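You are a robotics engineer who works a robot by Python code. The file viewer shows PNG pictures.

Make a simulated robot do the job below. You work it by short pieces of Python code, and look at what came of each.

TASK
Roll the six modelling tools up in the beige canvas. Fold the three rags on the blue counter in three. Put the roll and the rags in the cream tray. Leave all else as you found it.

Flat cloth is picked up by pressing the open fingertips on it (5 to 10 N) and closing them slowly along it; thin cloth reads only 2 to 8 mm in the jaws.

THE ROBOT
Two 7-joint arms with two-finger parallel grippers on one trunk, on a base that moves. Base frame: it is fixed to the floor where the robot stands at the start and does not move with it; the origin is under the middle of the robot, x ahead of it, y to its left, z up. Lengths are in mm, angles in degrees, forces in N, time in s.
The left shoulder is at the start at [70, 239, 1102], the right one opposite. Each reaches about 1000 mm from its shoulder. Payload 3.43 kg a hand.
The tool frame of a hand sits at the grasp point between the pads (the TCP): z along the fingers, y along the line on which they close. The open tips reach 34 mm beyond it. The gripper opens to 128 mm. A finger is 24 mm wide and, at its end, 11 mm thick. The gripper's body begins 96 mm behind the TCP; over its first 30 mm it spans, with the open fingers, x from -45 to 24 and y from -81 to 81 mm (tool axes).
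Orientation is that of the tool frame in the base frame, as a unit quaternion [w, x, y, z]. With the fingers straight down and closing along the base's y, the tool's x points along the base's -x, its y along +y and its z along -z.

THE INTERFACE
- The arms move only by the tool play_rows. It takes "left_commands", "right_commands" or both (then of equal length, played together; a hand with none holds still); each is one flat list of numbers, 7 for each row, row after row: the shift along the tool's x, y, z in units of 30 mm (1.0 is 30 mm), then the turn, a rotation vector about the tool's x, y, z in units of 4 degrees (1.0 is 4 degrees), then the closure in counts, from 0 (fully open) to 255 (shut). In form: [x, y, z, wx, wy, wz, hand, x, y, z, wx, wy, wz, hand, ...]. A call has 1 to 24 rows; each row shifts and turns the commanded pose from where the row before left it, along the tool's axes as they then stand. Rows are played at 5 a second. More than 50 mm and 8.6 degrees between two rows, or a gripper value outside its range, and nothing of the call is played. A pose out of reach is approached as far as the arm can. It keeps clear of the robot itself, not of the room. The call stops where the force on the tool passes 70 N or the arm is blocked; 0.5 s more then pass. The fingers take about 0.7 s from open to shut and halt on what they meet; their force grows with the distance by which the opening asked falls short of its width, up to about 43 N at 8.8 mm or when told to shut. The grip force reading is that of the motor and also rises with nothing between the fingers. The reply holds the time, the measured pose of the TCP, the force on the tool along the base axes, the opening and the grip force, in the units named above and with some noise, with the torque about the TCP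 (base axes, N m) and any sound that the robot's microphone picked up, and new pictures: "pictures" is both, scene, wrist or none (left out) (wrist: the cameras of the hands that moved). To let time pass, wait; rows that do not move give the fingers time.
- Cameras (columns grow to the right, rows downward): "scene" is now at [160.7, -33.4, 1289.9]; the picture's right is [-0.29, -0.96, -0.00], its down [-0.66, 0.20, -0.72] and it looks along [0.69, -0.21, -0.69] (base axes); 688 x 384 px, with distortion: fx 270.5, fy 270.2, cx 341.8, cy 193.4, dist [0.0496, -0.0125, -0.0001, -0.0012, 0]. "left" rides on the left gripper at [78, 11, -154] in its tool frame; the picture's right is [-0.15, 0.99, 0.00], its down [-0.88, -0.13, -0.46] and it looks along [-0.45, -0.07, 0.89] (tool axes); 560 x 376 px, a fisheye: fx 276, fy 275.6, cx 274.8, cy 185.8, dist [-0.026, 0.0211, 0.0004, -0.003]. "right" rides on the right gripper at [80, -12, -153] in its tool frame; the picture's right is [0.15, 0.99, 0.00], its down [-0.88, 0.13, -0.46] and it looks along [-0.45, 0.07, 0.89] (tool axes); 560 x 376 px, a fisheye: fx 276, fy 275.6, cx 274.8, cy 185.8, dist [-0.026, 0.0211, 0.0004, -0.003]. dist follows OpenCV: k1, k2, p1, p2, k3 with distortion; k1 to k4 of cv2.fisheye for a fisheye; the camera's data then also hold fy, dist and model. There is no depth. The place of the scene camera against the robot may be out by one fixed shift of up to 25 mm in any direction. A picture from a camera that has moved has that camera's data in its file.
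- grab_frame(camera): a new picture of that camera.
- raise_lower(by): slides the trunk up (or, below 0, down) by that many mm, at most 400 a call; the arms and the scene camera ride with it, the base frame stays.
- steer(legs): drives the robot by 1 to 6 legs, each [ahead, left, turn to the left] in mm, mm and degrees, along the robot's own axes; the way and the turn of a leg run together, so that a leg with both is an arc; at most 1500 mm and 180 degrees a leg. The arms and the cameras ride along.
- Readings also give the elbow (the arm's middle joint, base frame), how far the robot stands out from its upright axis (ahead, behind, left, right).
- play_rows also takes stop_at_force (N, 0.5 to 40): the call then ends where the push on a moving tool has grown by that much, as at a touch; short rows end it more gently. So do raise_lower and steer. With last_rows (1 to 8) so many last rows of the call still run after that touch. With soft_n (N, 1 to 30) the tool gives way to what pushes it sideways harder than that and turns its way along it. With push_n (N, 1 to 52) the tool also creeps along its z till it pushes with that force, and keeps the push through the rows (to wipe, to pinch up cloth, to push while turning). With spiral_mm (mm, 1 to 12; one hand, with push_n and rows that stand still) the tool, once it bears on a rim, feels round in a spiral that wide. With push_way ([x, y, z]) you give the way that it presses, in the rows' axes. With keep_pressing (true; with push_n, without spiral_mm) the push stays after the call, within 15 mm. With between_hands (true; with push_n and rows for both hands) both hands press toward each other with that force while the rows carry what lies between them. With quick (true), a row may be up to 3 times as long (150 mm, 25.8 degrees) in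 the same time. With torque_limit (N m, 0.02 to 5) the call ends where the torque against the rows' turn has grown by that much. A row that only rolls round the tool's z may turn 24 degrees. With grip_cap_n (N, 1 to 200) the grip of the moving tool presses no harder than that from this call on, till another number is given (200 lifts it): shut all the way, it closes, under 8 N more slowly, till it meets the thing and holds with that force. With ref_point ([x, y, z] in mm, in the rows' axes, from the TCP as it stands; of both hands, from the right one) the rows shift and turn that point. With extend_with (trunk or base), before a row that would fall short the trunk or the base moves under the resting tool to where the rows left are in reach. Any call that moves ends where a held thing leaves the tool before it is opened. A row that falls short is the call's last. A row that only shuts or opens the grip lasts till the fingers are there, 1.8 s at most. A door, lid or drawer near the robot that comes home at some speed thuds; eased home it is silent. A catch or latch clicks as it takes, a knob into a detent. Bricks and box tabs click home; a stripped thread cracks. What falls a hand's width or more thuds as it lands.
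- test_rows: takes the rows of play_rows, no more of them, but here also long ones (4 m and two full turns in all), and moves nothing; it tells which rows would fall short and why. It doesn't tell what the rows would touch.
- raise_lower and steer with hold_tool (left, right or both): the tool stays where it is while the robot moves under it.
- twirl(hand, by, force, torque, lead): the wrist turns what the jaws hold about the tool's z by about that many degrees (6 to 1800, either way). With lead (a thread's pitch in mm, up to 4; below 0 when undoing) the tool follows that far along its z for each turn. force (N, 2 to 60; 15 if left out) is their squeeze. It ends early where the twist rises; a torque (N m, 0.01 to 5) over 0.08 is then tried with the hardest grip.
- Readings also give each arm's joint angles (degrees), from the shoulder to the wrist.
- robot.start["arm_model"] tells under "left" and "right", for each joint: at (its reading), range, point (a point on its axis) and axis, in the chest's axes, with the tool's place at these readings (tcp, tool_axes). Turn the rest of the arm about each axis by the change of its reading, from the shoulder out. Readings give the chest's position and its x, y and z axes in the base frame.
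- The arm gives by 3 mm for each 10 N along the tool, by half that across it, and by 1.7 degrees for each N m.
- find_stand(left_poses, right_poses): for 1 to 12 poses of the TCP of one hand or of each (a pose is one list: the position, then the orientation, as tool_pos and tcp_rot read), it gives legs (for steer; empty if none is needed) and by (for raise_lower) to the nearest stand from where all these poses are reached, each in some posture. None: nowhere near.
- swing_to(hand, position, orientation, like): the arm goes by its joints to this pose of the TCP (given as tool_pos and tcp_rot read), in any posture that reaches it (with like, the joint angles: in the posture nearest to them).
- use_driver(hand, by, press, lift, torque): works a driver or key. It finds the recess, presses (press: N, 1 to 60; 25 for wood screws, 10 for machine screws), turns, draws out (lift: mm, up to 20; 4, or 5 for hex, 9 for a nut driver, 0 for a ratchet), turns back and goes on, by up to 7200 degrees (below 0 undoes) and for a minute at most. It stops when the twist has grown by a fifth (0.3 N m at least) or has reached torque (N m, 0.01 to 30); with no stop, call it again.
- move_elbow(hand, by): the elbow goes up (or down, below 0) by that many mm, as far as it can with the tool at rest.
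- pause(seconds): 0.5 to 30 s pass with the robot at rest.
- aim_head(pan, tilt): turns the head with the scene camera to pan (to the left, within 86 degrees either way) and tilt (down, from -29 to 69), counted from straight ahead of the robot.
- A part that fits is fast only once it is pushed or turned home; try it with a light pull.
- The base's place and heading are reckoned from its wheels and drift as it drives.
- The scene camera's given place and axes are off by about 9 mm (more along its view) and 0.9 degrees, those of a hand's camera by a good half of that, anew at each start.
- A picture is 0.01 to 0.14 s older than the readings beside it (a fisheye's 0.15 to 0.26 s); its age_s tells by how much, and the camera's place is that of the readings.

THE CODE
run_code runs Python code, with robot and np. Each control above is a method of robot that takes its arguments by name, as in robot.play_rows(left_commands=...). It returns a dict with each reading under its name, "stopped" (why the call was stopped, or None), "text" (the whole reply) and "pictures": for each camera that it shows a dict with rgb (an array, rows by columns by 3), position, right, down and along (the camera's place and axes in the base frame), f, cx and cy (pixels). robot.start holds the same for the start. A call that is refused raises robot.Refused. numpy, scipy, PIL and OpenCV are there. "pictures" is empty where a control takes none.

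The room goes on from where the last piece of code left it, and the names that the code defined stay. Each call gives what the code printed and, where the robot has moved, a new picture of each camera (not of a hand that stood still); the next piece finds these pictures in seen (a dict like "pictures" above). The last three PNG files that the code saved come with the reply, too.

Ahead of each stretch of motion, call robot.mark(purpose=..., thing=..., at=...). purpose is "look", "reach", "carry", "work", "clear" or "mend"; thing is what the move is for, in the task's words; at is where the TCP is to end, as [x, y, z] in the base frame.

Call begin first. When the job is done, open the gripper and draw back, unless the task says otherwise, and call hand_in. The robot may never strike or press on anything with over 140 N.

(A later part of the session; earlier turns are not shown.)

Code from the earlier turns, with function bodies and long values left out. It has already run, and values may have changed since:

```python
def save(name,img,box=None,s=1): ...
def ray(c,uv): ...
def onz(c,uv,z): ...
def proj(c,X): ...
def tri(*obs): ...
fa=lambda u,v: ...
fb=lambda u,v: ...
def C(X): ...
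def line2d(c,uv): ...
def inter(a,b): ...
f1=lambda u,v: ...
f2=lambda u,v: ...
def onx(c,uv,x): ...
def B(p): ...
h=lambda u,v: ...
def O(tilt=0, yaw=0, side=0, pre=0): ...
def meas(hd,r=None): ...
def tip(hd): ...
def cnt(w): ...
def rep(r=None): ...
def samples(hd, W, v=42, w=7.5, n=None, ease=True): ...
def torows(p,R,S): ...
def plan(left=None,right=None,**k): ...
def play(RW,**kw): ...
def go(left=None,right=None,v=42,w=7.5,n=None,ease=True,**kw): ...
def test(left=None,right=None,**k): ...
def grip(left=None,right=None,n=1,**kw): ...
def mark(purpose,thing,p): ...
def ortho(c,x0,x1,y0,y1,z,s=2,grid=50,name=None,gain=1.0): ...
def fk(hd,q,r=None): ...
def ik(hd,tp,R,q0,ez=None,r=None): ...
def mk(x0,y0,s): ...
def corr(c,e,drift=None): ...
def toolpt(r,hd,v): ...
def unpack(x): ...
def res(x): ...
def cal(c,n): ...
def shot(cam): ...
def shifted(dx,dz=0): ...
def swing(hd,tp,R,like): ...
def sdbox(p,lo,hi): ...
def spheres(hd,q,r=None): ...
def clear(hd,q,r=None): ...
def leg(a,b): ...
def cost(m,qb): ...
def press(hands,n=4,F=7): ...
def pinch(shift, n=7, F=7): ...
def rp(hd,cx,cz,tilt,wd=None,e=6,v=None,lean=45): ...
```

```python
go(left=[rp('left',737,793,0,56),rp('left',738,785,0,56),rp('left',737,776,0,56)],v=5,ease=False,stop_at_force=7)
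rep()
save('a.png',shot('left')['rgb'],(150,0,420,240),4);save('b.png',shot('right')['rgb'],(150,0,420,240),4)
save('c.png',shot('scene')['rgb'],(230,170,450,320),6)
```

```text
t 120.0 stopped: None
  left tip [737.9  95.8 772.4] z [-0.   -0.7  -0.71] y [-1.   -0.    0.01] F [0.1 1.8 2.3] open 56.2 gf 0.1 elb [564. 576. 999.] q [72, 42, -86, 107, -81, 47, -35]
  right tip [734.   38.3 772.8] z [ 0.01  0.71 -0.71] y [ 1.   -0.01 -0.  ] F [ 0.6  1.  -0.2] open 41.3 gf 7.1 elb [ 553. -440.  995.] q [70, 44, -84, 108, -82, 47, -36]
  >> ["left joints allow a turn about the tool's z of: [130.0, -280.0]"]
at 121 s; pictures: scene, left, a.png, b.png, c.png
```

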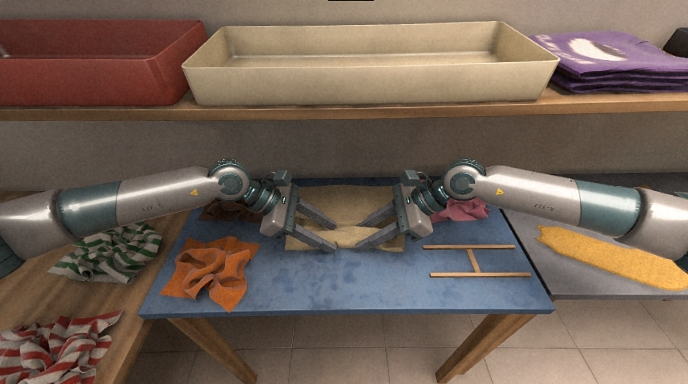

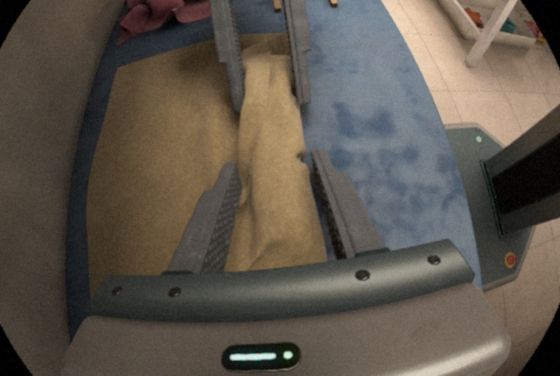

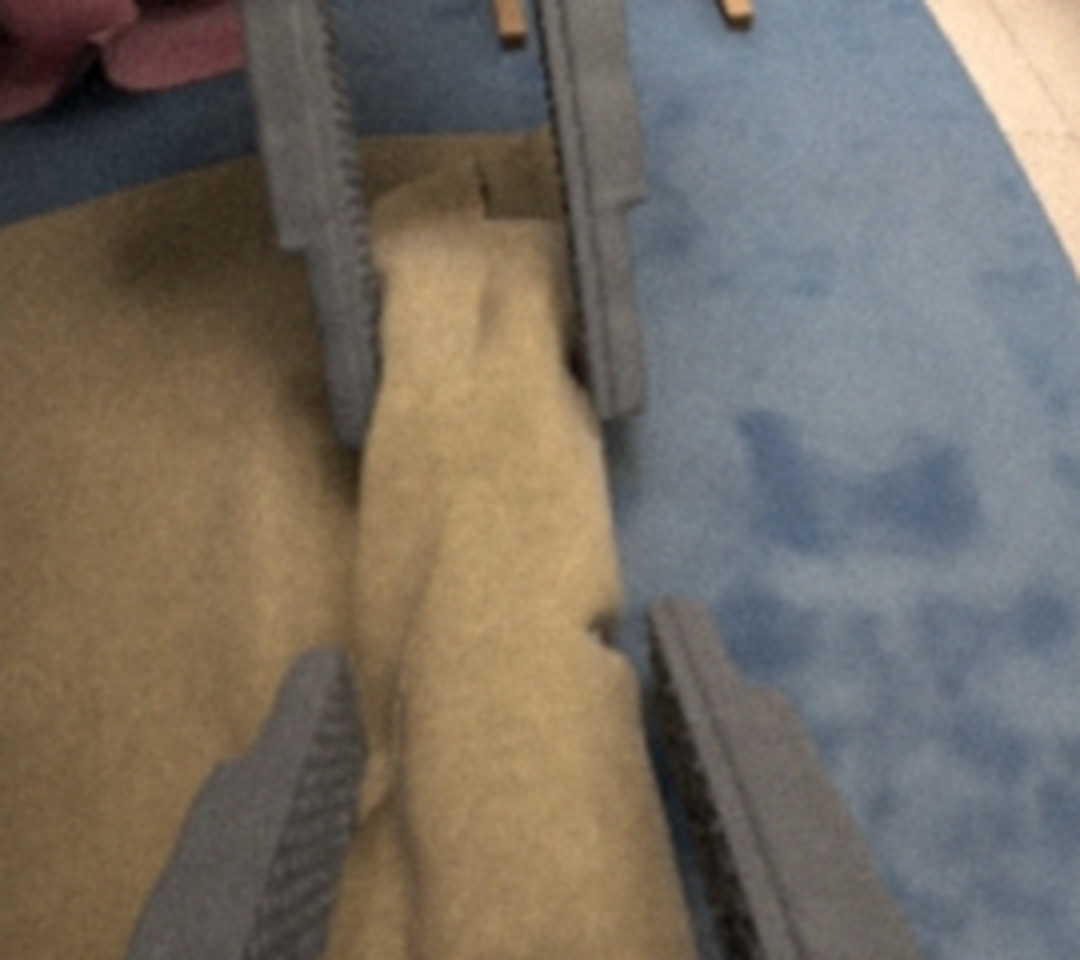

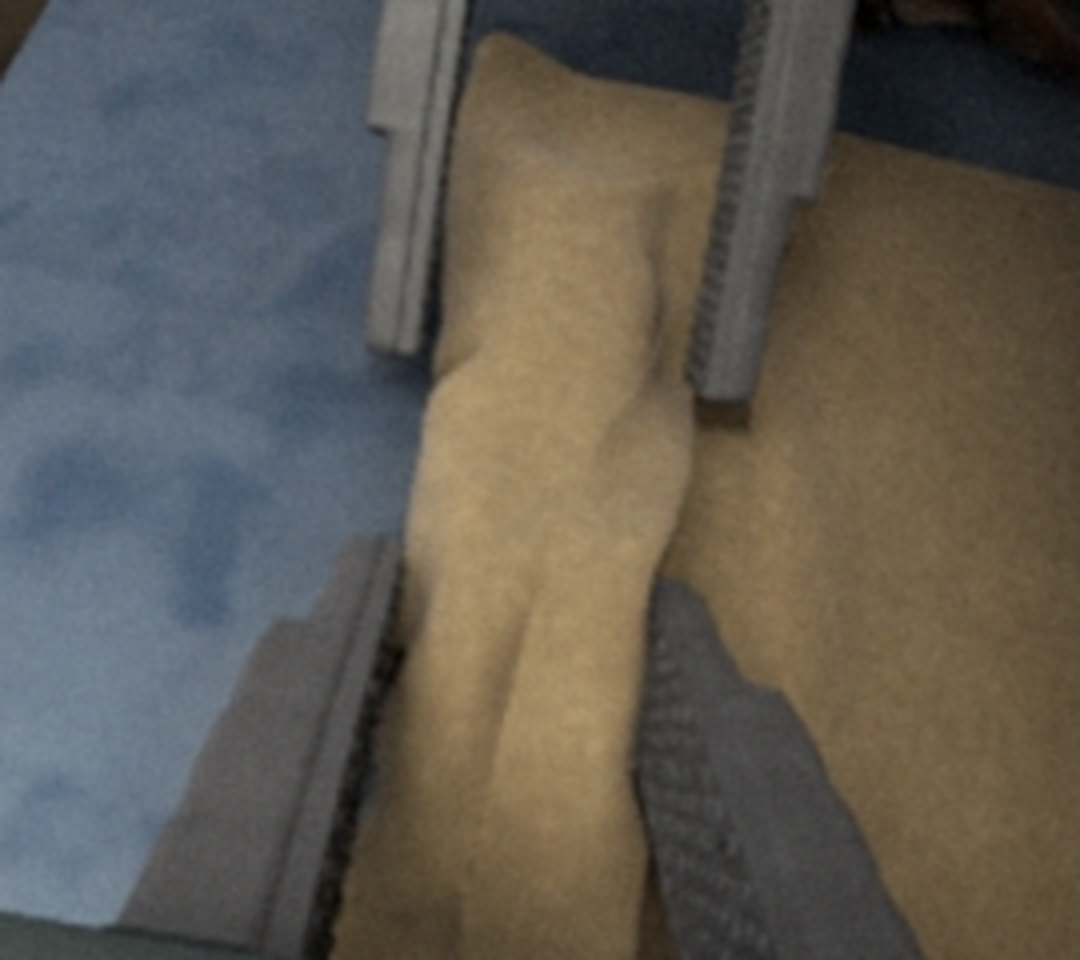

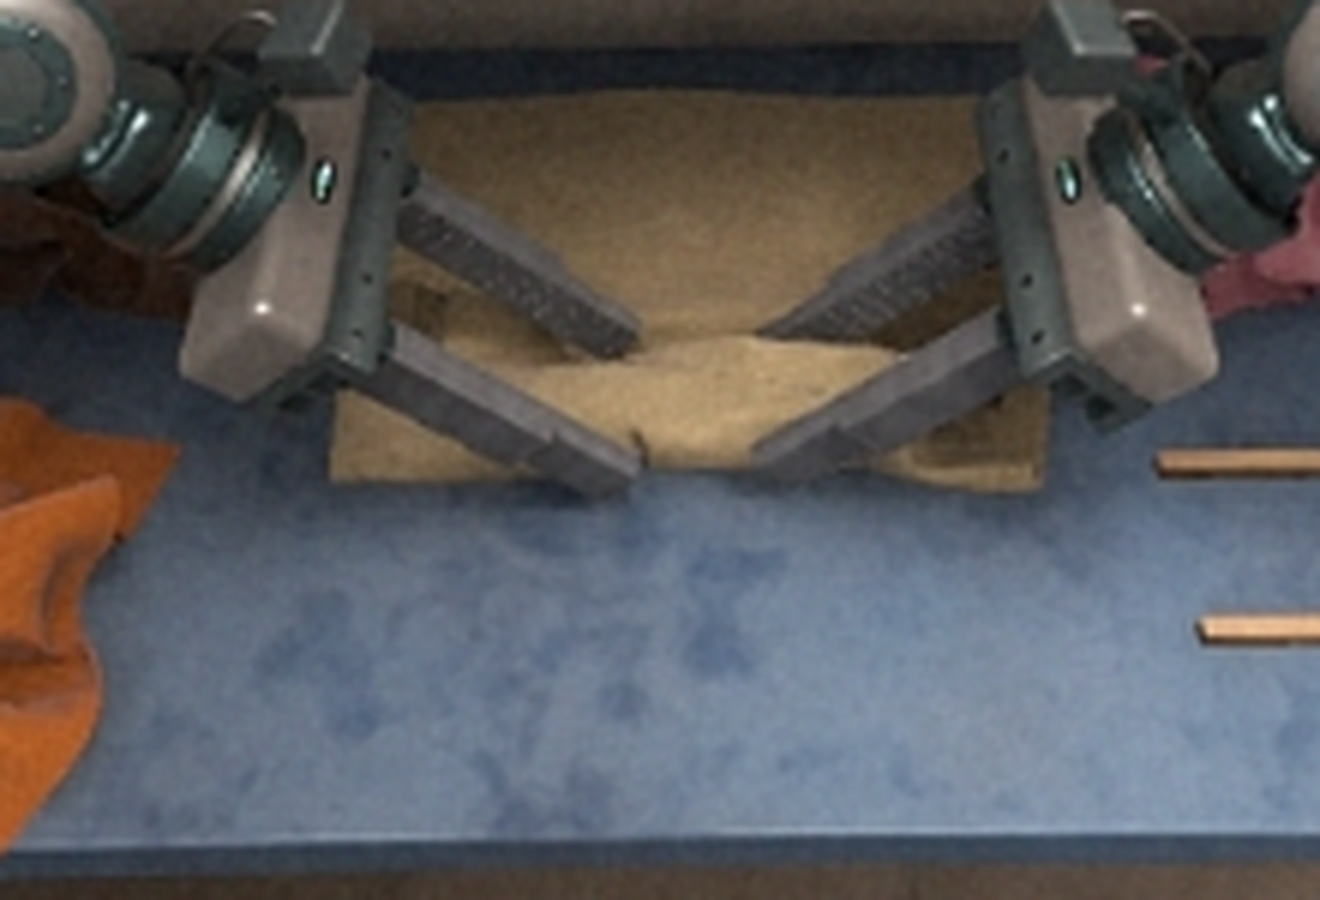

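```python
mark('work','beige canvas',(735,96,772))
go(left=[rp('left',736,776,0,44,v=1),rp('left',735,776,0,28,v=1)],n=6,ease=False,grip_cap_n=6)
rep()
mark('work','beige canvas',(703,39,793))
grip(right=56)
go(right=[rp('right',735,799,0,56),rp('right',720,813,0,56),rp('right',699,804,0,56)],v=16)
go(right=[rp('right',699,780,0,56)],v=3,ease=False,stop_at_force=3)
rep()
save('a.png',shot('left')['rgb'],(150,0,420,240),4);save('b.png',shot('right')['rgb'],(150,0,420,240),4)
save('c.png',shot('scene')['rgb'],(230,170,450,320),6)
```

```text
t 122.9 stopped: None
  left tip [732.7  96.2 771.5] z [ 0.   -0.71 -0.7 ] y [-1.  0. -0.] F [-3.6  1.4  0.3] open 41.7 gf 5.9 elb [560. 579. 997.] q [71, 43, -86, 108, -82, 46, -36]
  right tip [732.3  38.5 773.1] z [ 0.    0.71 -0.71] y [ 1.   -0.01 -0.01] F [-3.7  0.7  1.4] open 41.3 gf 6.3 elb [ 553. -440.  994.] q [70, 44, -84, 108, -81, 47, -36]
  >> ["left joints allow a turn about the tool's z of: [130.0, -290.0]"]
STOP stopped in row 5 (right hand): the force on the tool changed by as much as was asked; the commanded pose now lies on the row's line, as far along as the tool got
t 127.6 stopped: stopped in row 5 (right hand): the force on the tool changed by as much as was asked; the commanded pose now lies on the row's line, as far along as the tool got
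  left tip [734.6  96.6 771.7] z [ 0.01 -0.71 -0.7 ] y [-1.   -0.   -0.01] F [-0.2  2.   1.8] open 42.1 gf 6.5 elb [560. 580. 997.] q [71, 43, -86, 108, -82, 46, -36]
  right tip [699.6  39.1 790.8] z [ 0.    0.7  -0.71] y [1. 0. 0.] F [0.2 0.6 1.3] open 56.2 gf 0.0 elb [ 544. -452. 1002.] q [71, 46, -84, 116, -85, 47, -29]
  >> ["right joints allow a turn about the tool's z of: [200.0, -140.0]", "stopped in row 5 (right hand): the force on the tool changed by as much as was asked; the commanded pose now lies on the row's line, as far along as the tool got"]
at 129 s; pictures: scene, right, left, a.png, b.png, c.png
```

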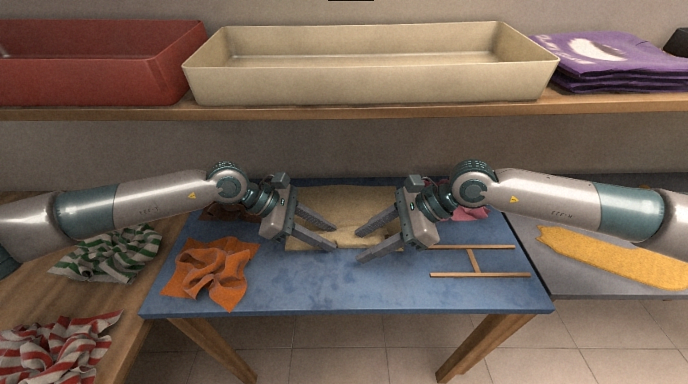

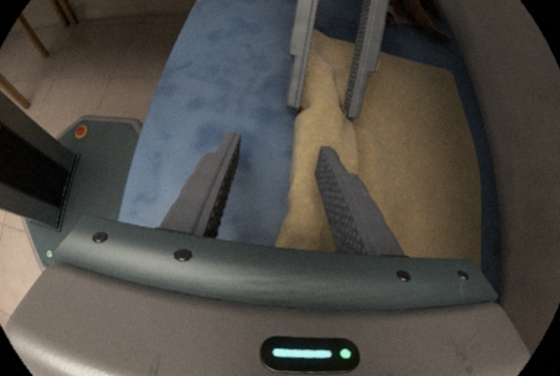

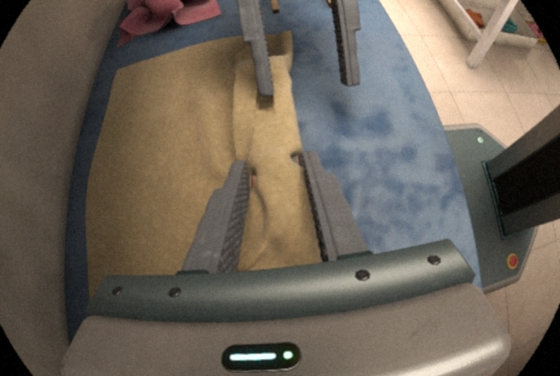

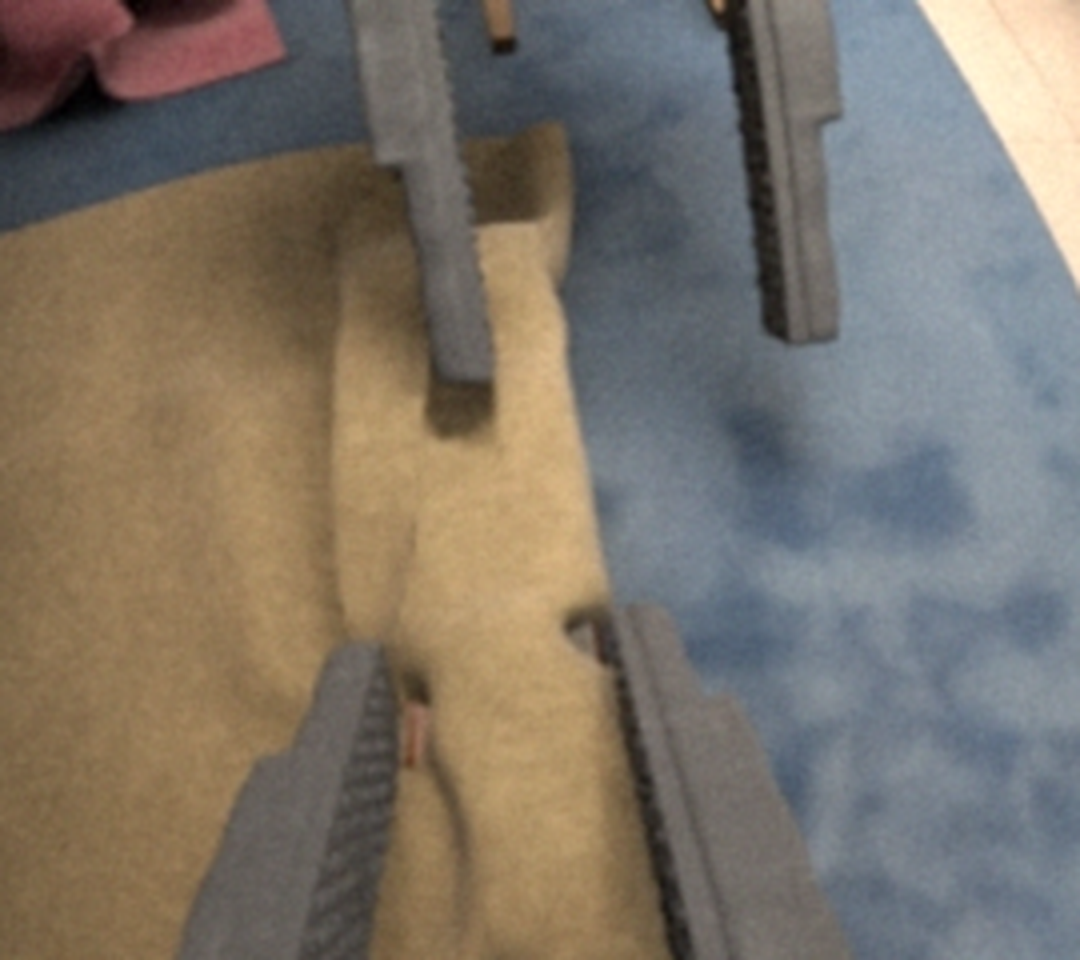

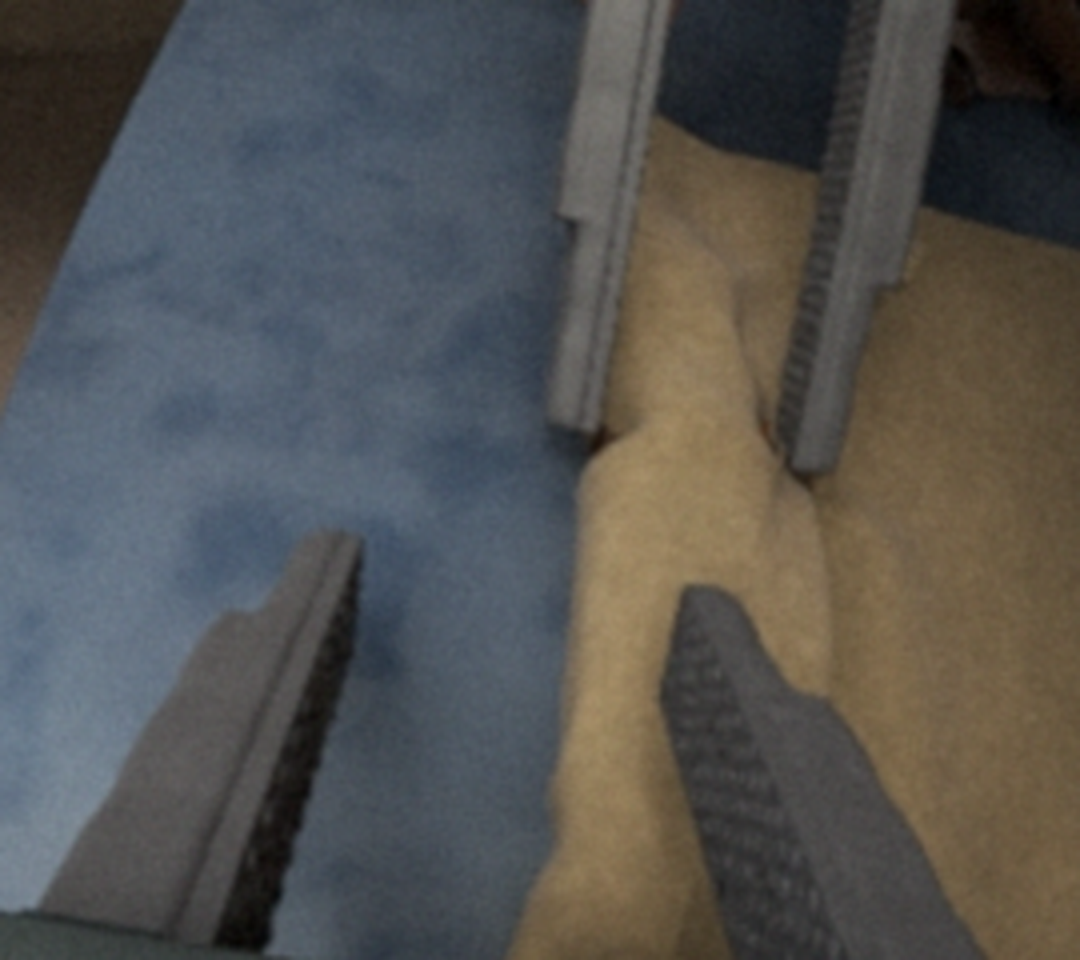

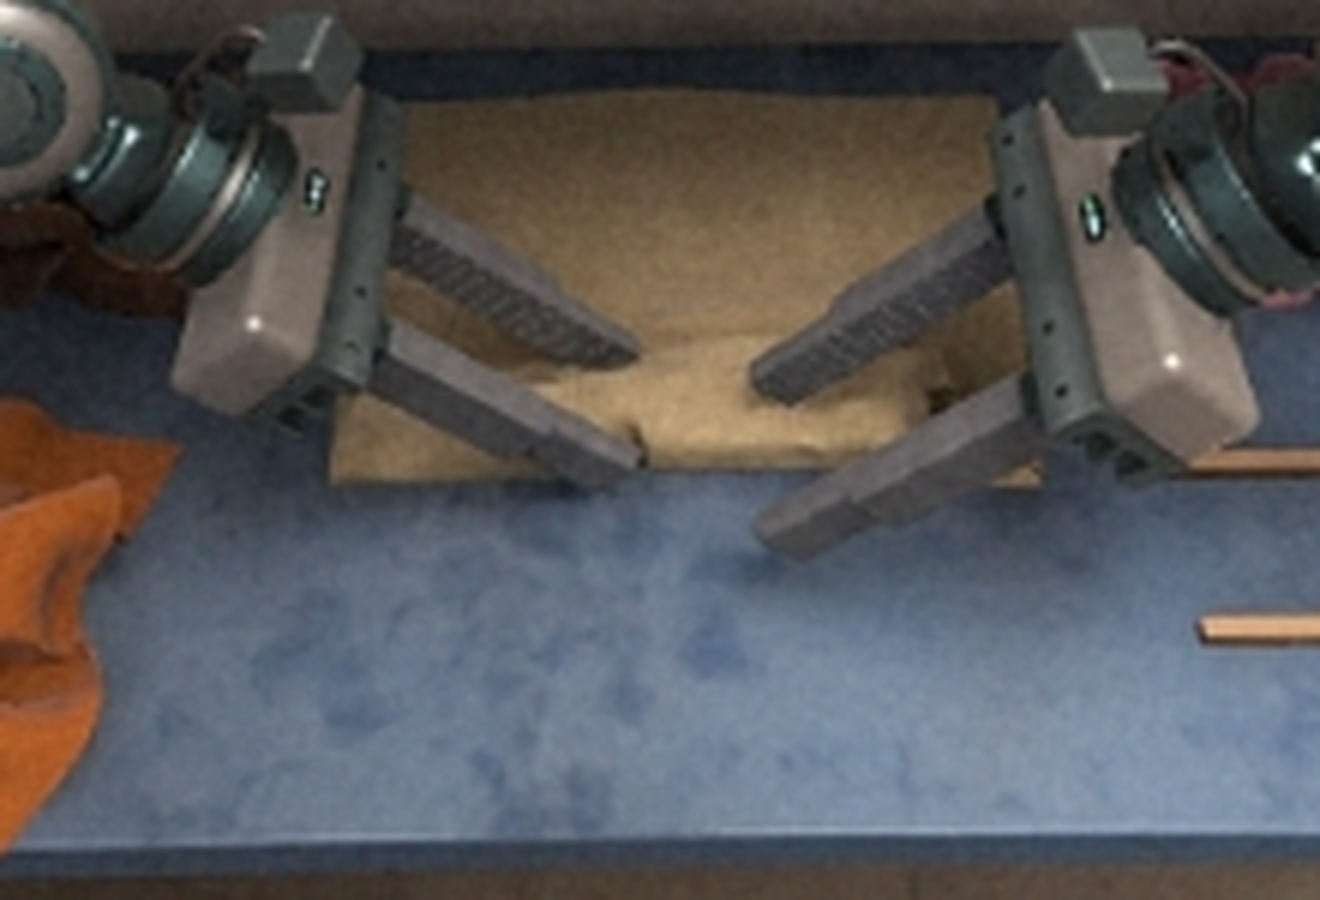

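```python
mark('work','beige canvas',(735,39,772))
go(right=[rp('right',714,794.5,0,56),rp('right',735,793.5,0,56),rp('right',738,785,0,56),rp('right',737,776.5,0,56)],v=5,ease=False,stop_at_force=7)
rep()
save('a.png',shot('left')['rgb'],(150,0,420,240),4);save('b.png',shot('right')['rgb'],(150,0,420,240),4)
save('c.png',shot('scene')['rgb'],(230,170,450,320),6)
```

```text
t 131.5 stopped: None
  left tip [734.6  96.5 771.8] z [ 0.01 -0.71 -0.7 ] y [-1.   -0.   -0.01] F [0.7 1.5 1.9] open 41.7 gf 6.5 elb [560. 580. 997.] q [71, 43, -86, 108, -82, 46, -35]
  right tip [736.9  39.8 772.4] z [ 0.    0.71 -0.7 ] y [ 1. -0.  0.] F [0.4 0.8 0.8] open 56.2 gf 0.1 elb [ 553. -437.  989.] q [69, 44, -83, 107, -81, 48, -37]
  >> ["right joints allow a turn about the tool's z of: [280.0, -130.0]"]
at 133 s; pictures: scene, right, a.png, b.png, c.png
```

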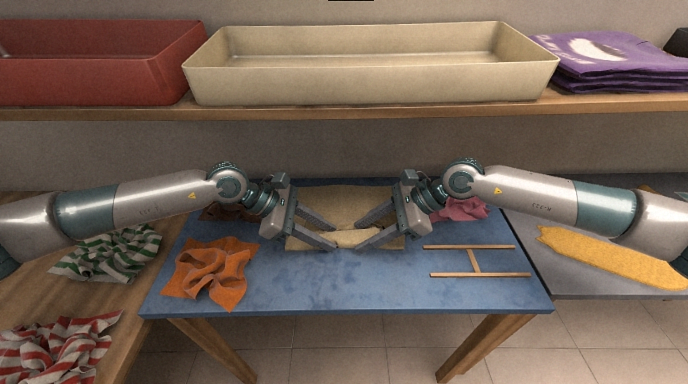

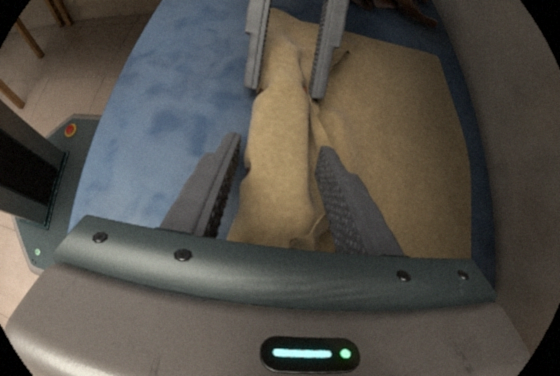

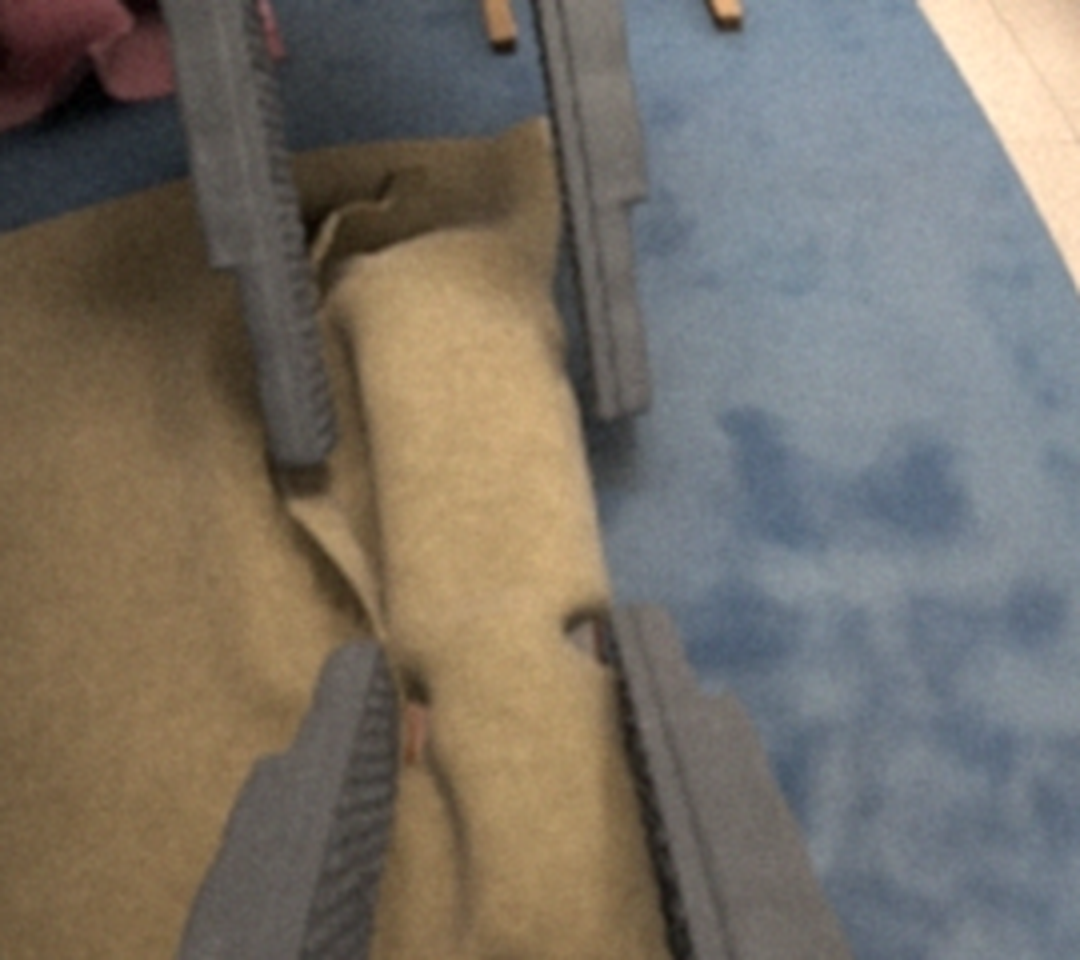

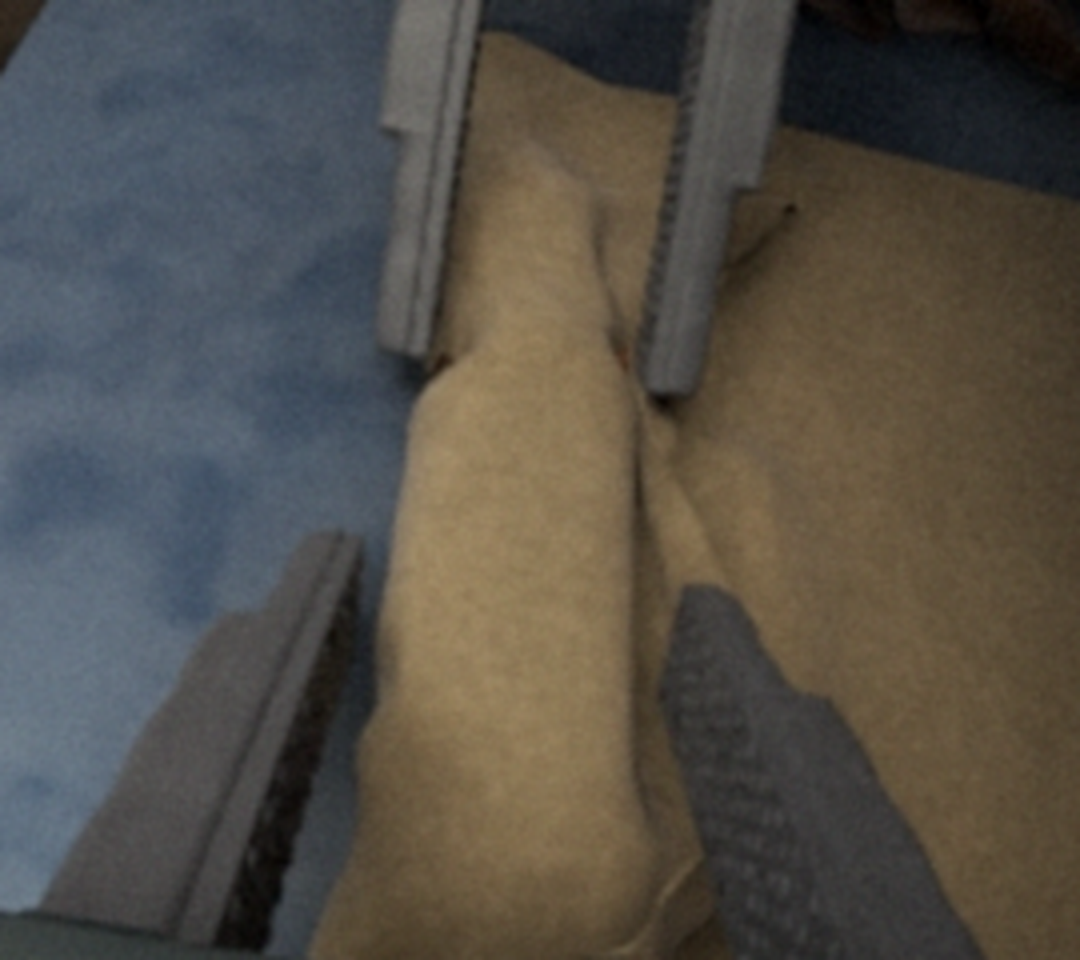

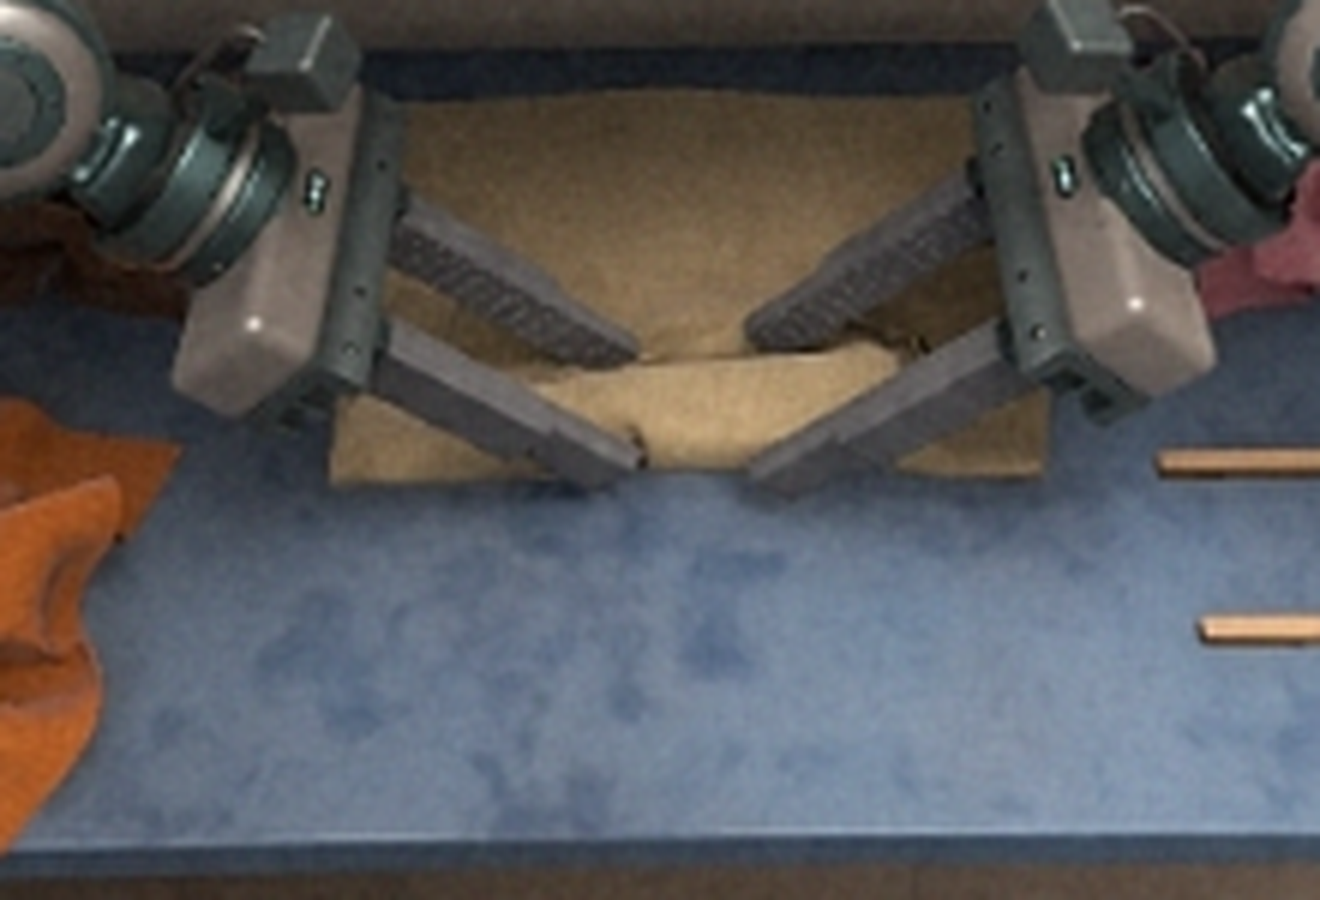

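```python
def pics3(k=4):
    save('a.png',shot('left')['rgb'],(120,0,450,250),3.4);save('b.png',shot('right')['rgb'],(120,0,450,250),3.4)
    save('c.png',shot('scene')['rgb'],(230,170,460,320),6)
mark('work','beige canvas',(668,68,798))
go(right=[rp('right',735,776,0,44,v=1),rp('right',733.5,776,0,28,v=1)],n=6,ease=False,grip_cap_n=6)
rep()
K=[(728,780,-2),(703,786,-8),(678,794,-26),(668,802,-45)]
go([rp('left',*k) for k in K],[rp('right',*k) for k in K],v=16,w=5)
rep(); pics3()
```

```text
t 134.7 stopped: None
  left tip [734.1  96.4 772.1] z [ 0.   -0.71 -0.7 ] y [-1. -0. -0.] F [-2.6  1.1  2.7] open 42.1 gf 6.7 elb [560. 580. 997.] q [71, 43, -86, 108, -82, 46, -36]
  right tip [734.6  39.4 772.4] z [ 0.    0.71 -0.7 ] y [ 1. -0.  0.] F [0.2 1.3 2.5] open 42.5 gf 5.9 elb [ 552. -439.  989.] q [69, 44, -83, 108, -81, 48, -37]
  >> ["right joints allow a turn about the tool's z of: [280.0, -130.0]"]
t 137.7 stopped: None
  left tip [665.5  95.7 798.3] z [-0.5 -0.7 -0.5] y [-0.71  0.    0.71] F [-0.3  1.7  0.3] open 41.7 gf 6.1 elb [581. 542. 977.] q [69, 37, -83, 92, -48, 70, -30]
  right tip [664.2  39.  798.7] z [-0.5   0.71 -0.5 ] y [ 0.71 -0.01 -0.71] F [ 0.4 -0.4 -1.1] open 41.3 gf 6.4 elb [ 574. -404.  974.] q [68, 38, -82, 93, -48, 72, -29]
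  >> ["left joints allow a turn about the tool's z of: [150.0, -250.0]", "right joints allow a turn about the tool's z of: [250.0, -150.0]"]
at 139 s; pictures: scene, right, left, a.png, b.png, c.png
```

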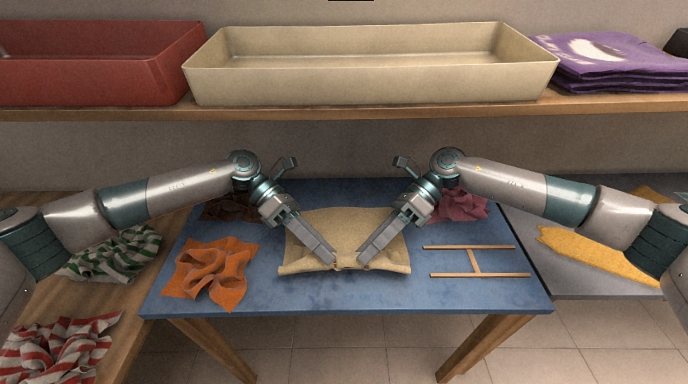

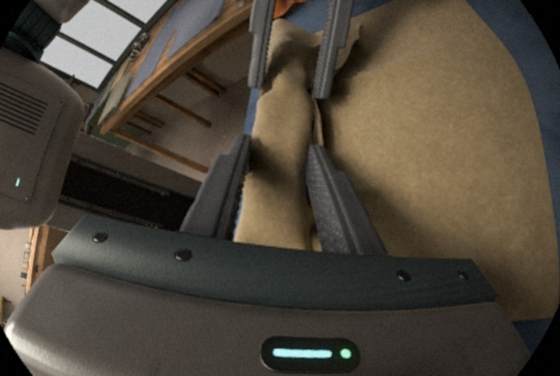

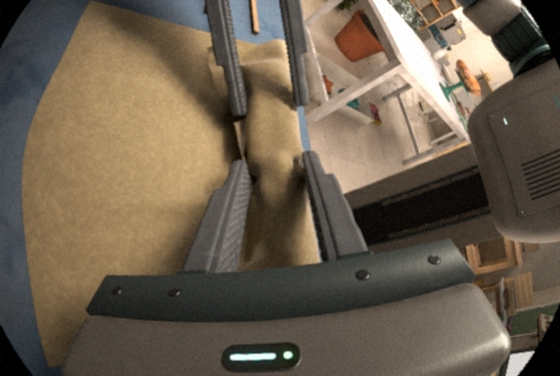

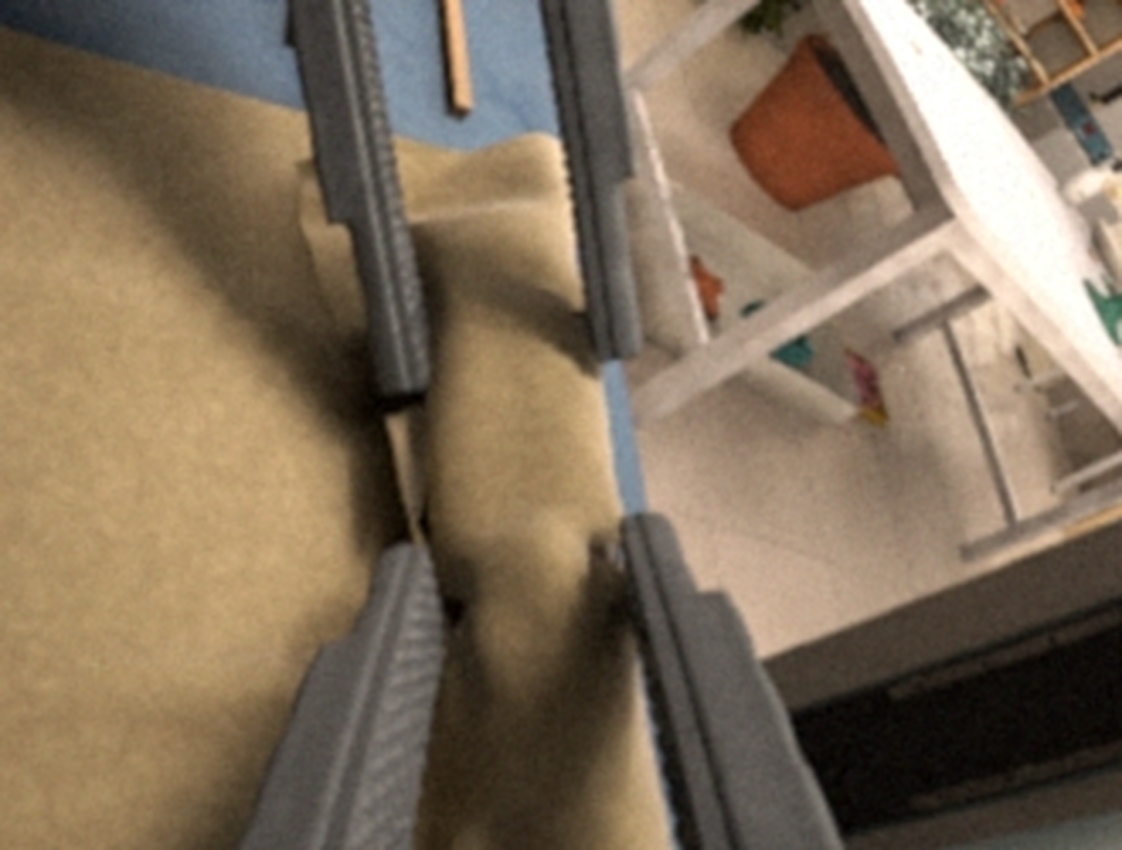

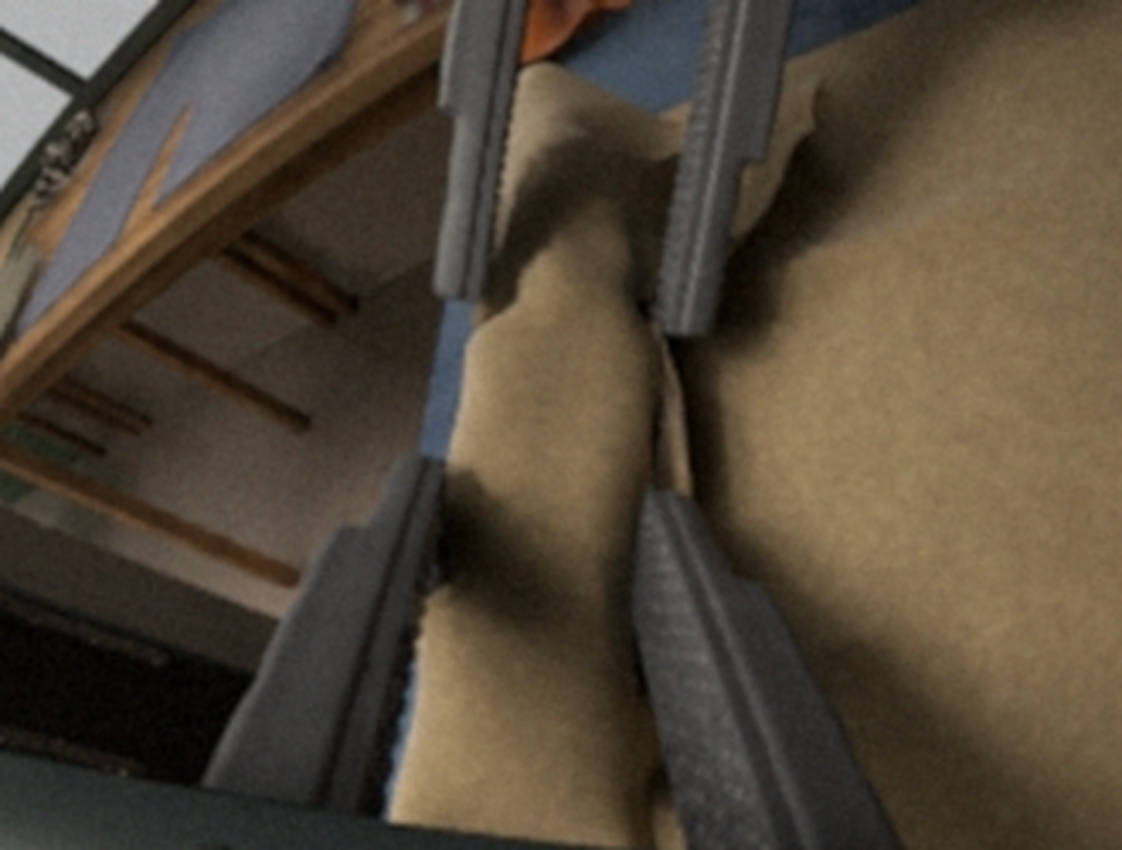

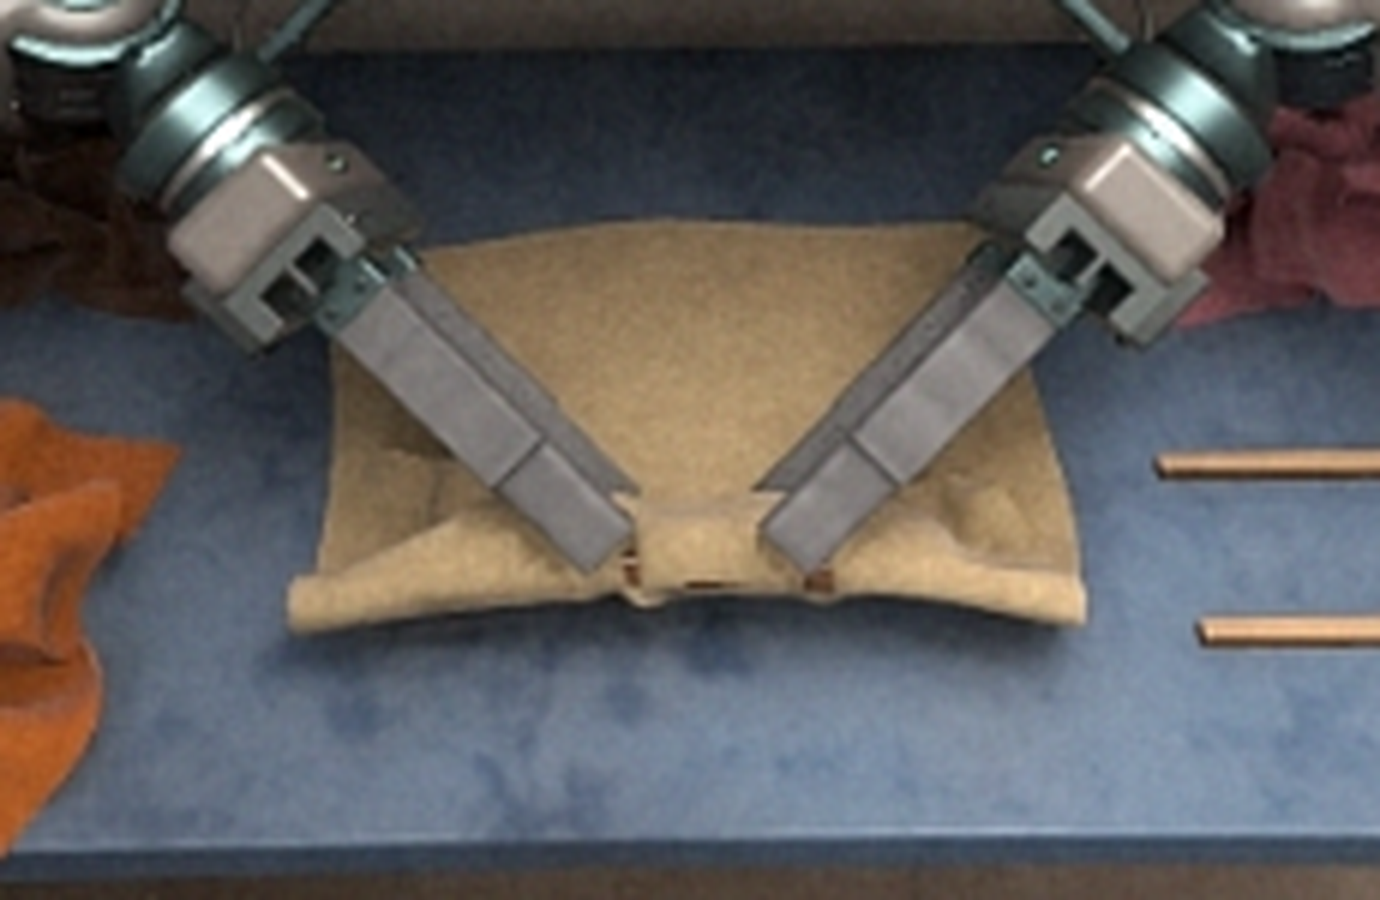

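```python
mark('work','beige canvas',(672,92,793))
grip(left=55)
cx,cz=665.5,800
go(left=[rp('left',667,803,-25,60,e=6),rp('left',cx,802,0,62,e=8),rp('left',cx,801,25,56,e=11),rp('left',cx,800,45,42,e=13)],w=7)
rep(); pics3()
```

```text
t 142.6 stopped: None
  left tip [671.7  91.4 793.5] z [ 0.5  -0.71 -0.5 ] y [-0.71 -0.   -0.71] F [-0.2  1.7  0.3] open 42.1 gf 0.1 elb [484. 616. 920.] q [52, 49, -81, 139, -160, 46, -8]
  right tip [664.3  39.3 798.6] z [-0.5   0.71 -0.5 ] y [ 0.71 -0.01 -0.71] F [ 0.4  0.5 -1.4] open 41.3 gf 7.3 elb [ 574. -404.  974.] q [68, 38, -82, 92, -48, 72, -29]
  >> ["left joints allow a turn about the tool's z of: [170.0, -260.0]"]
at 144 s; pictures: scene, left, a.png, b.png, c.png
```

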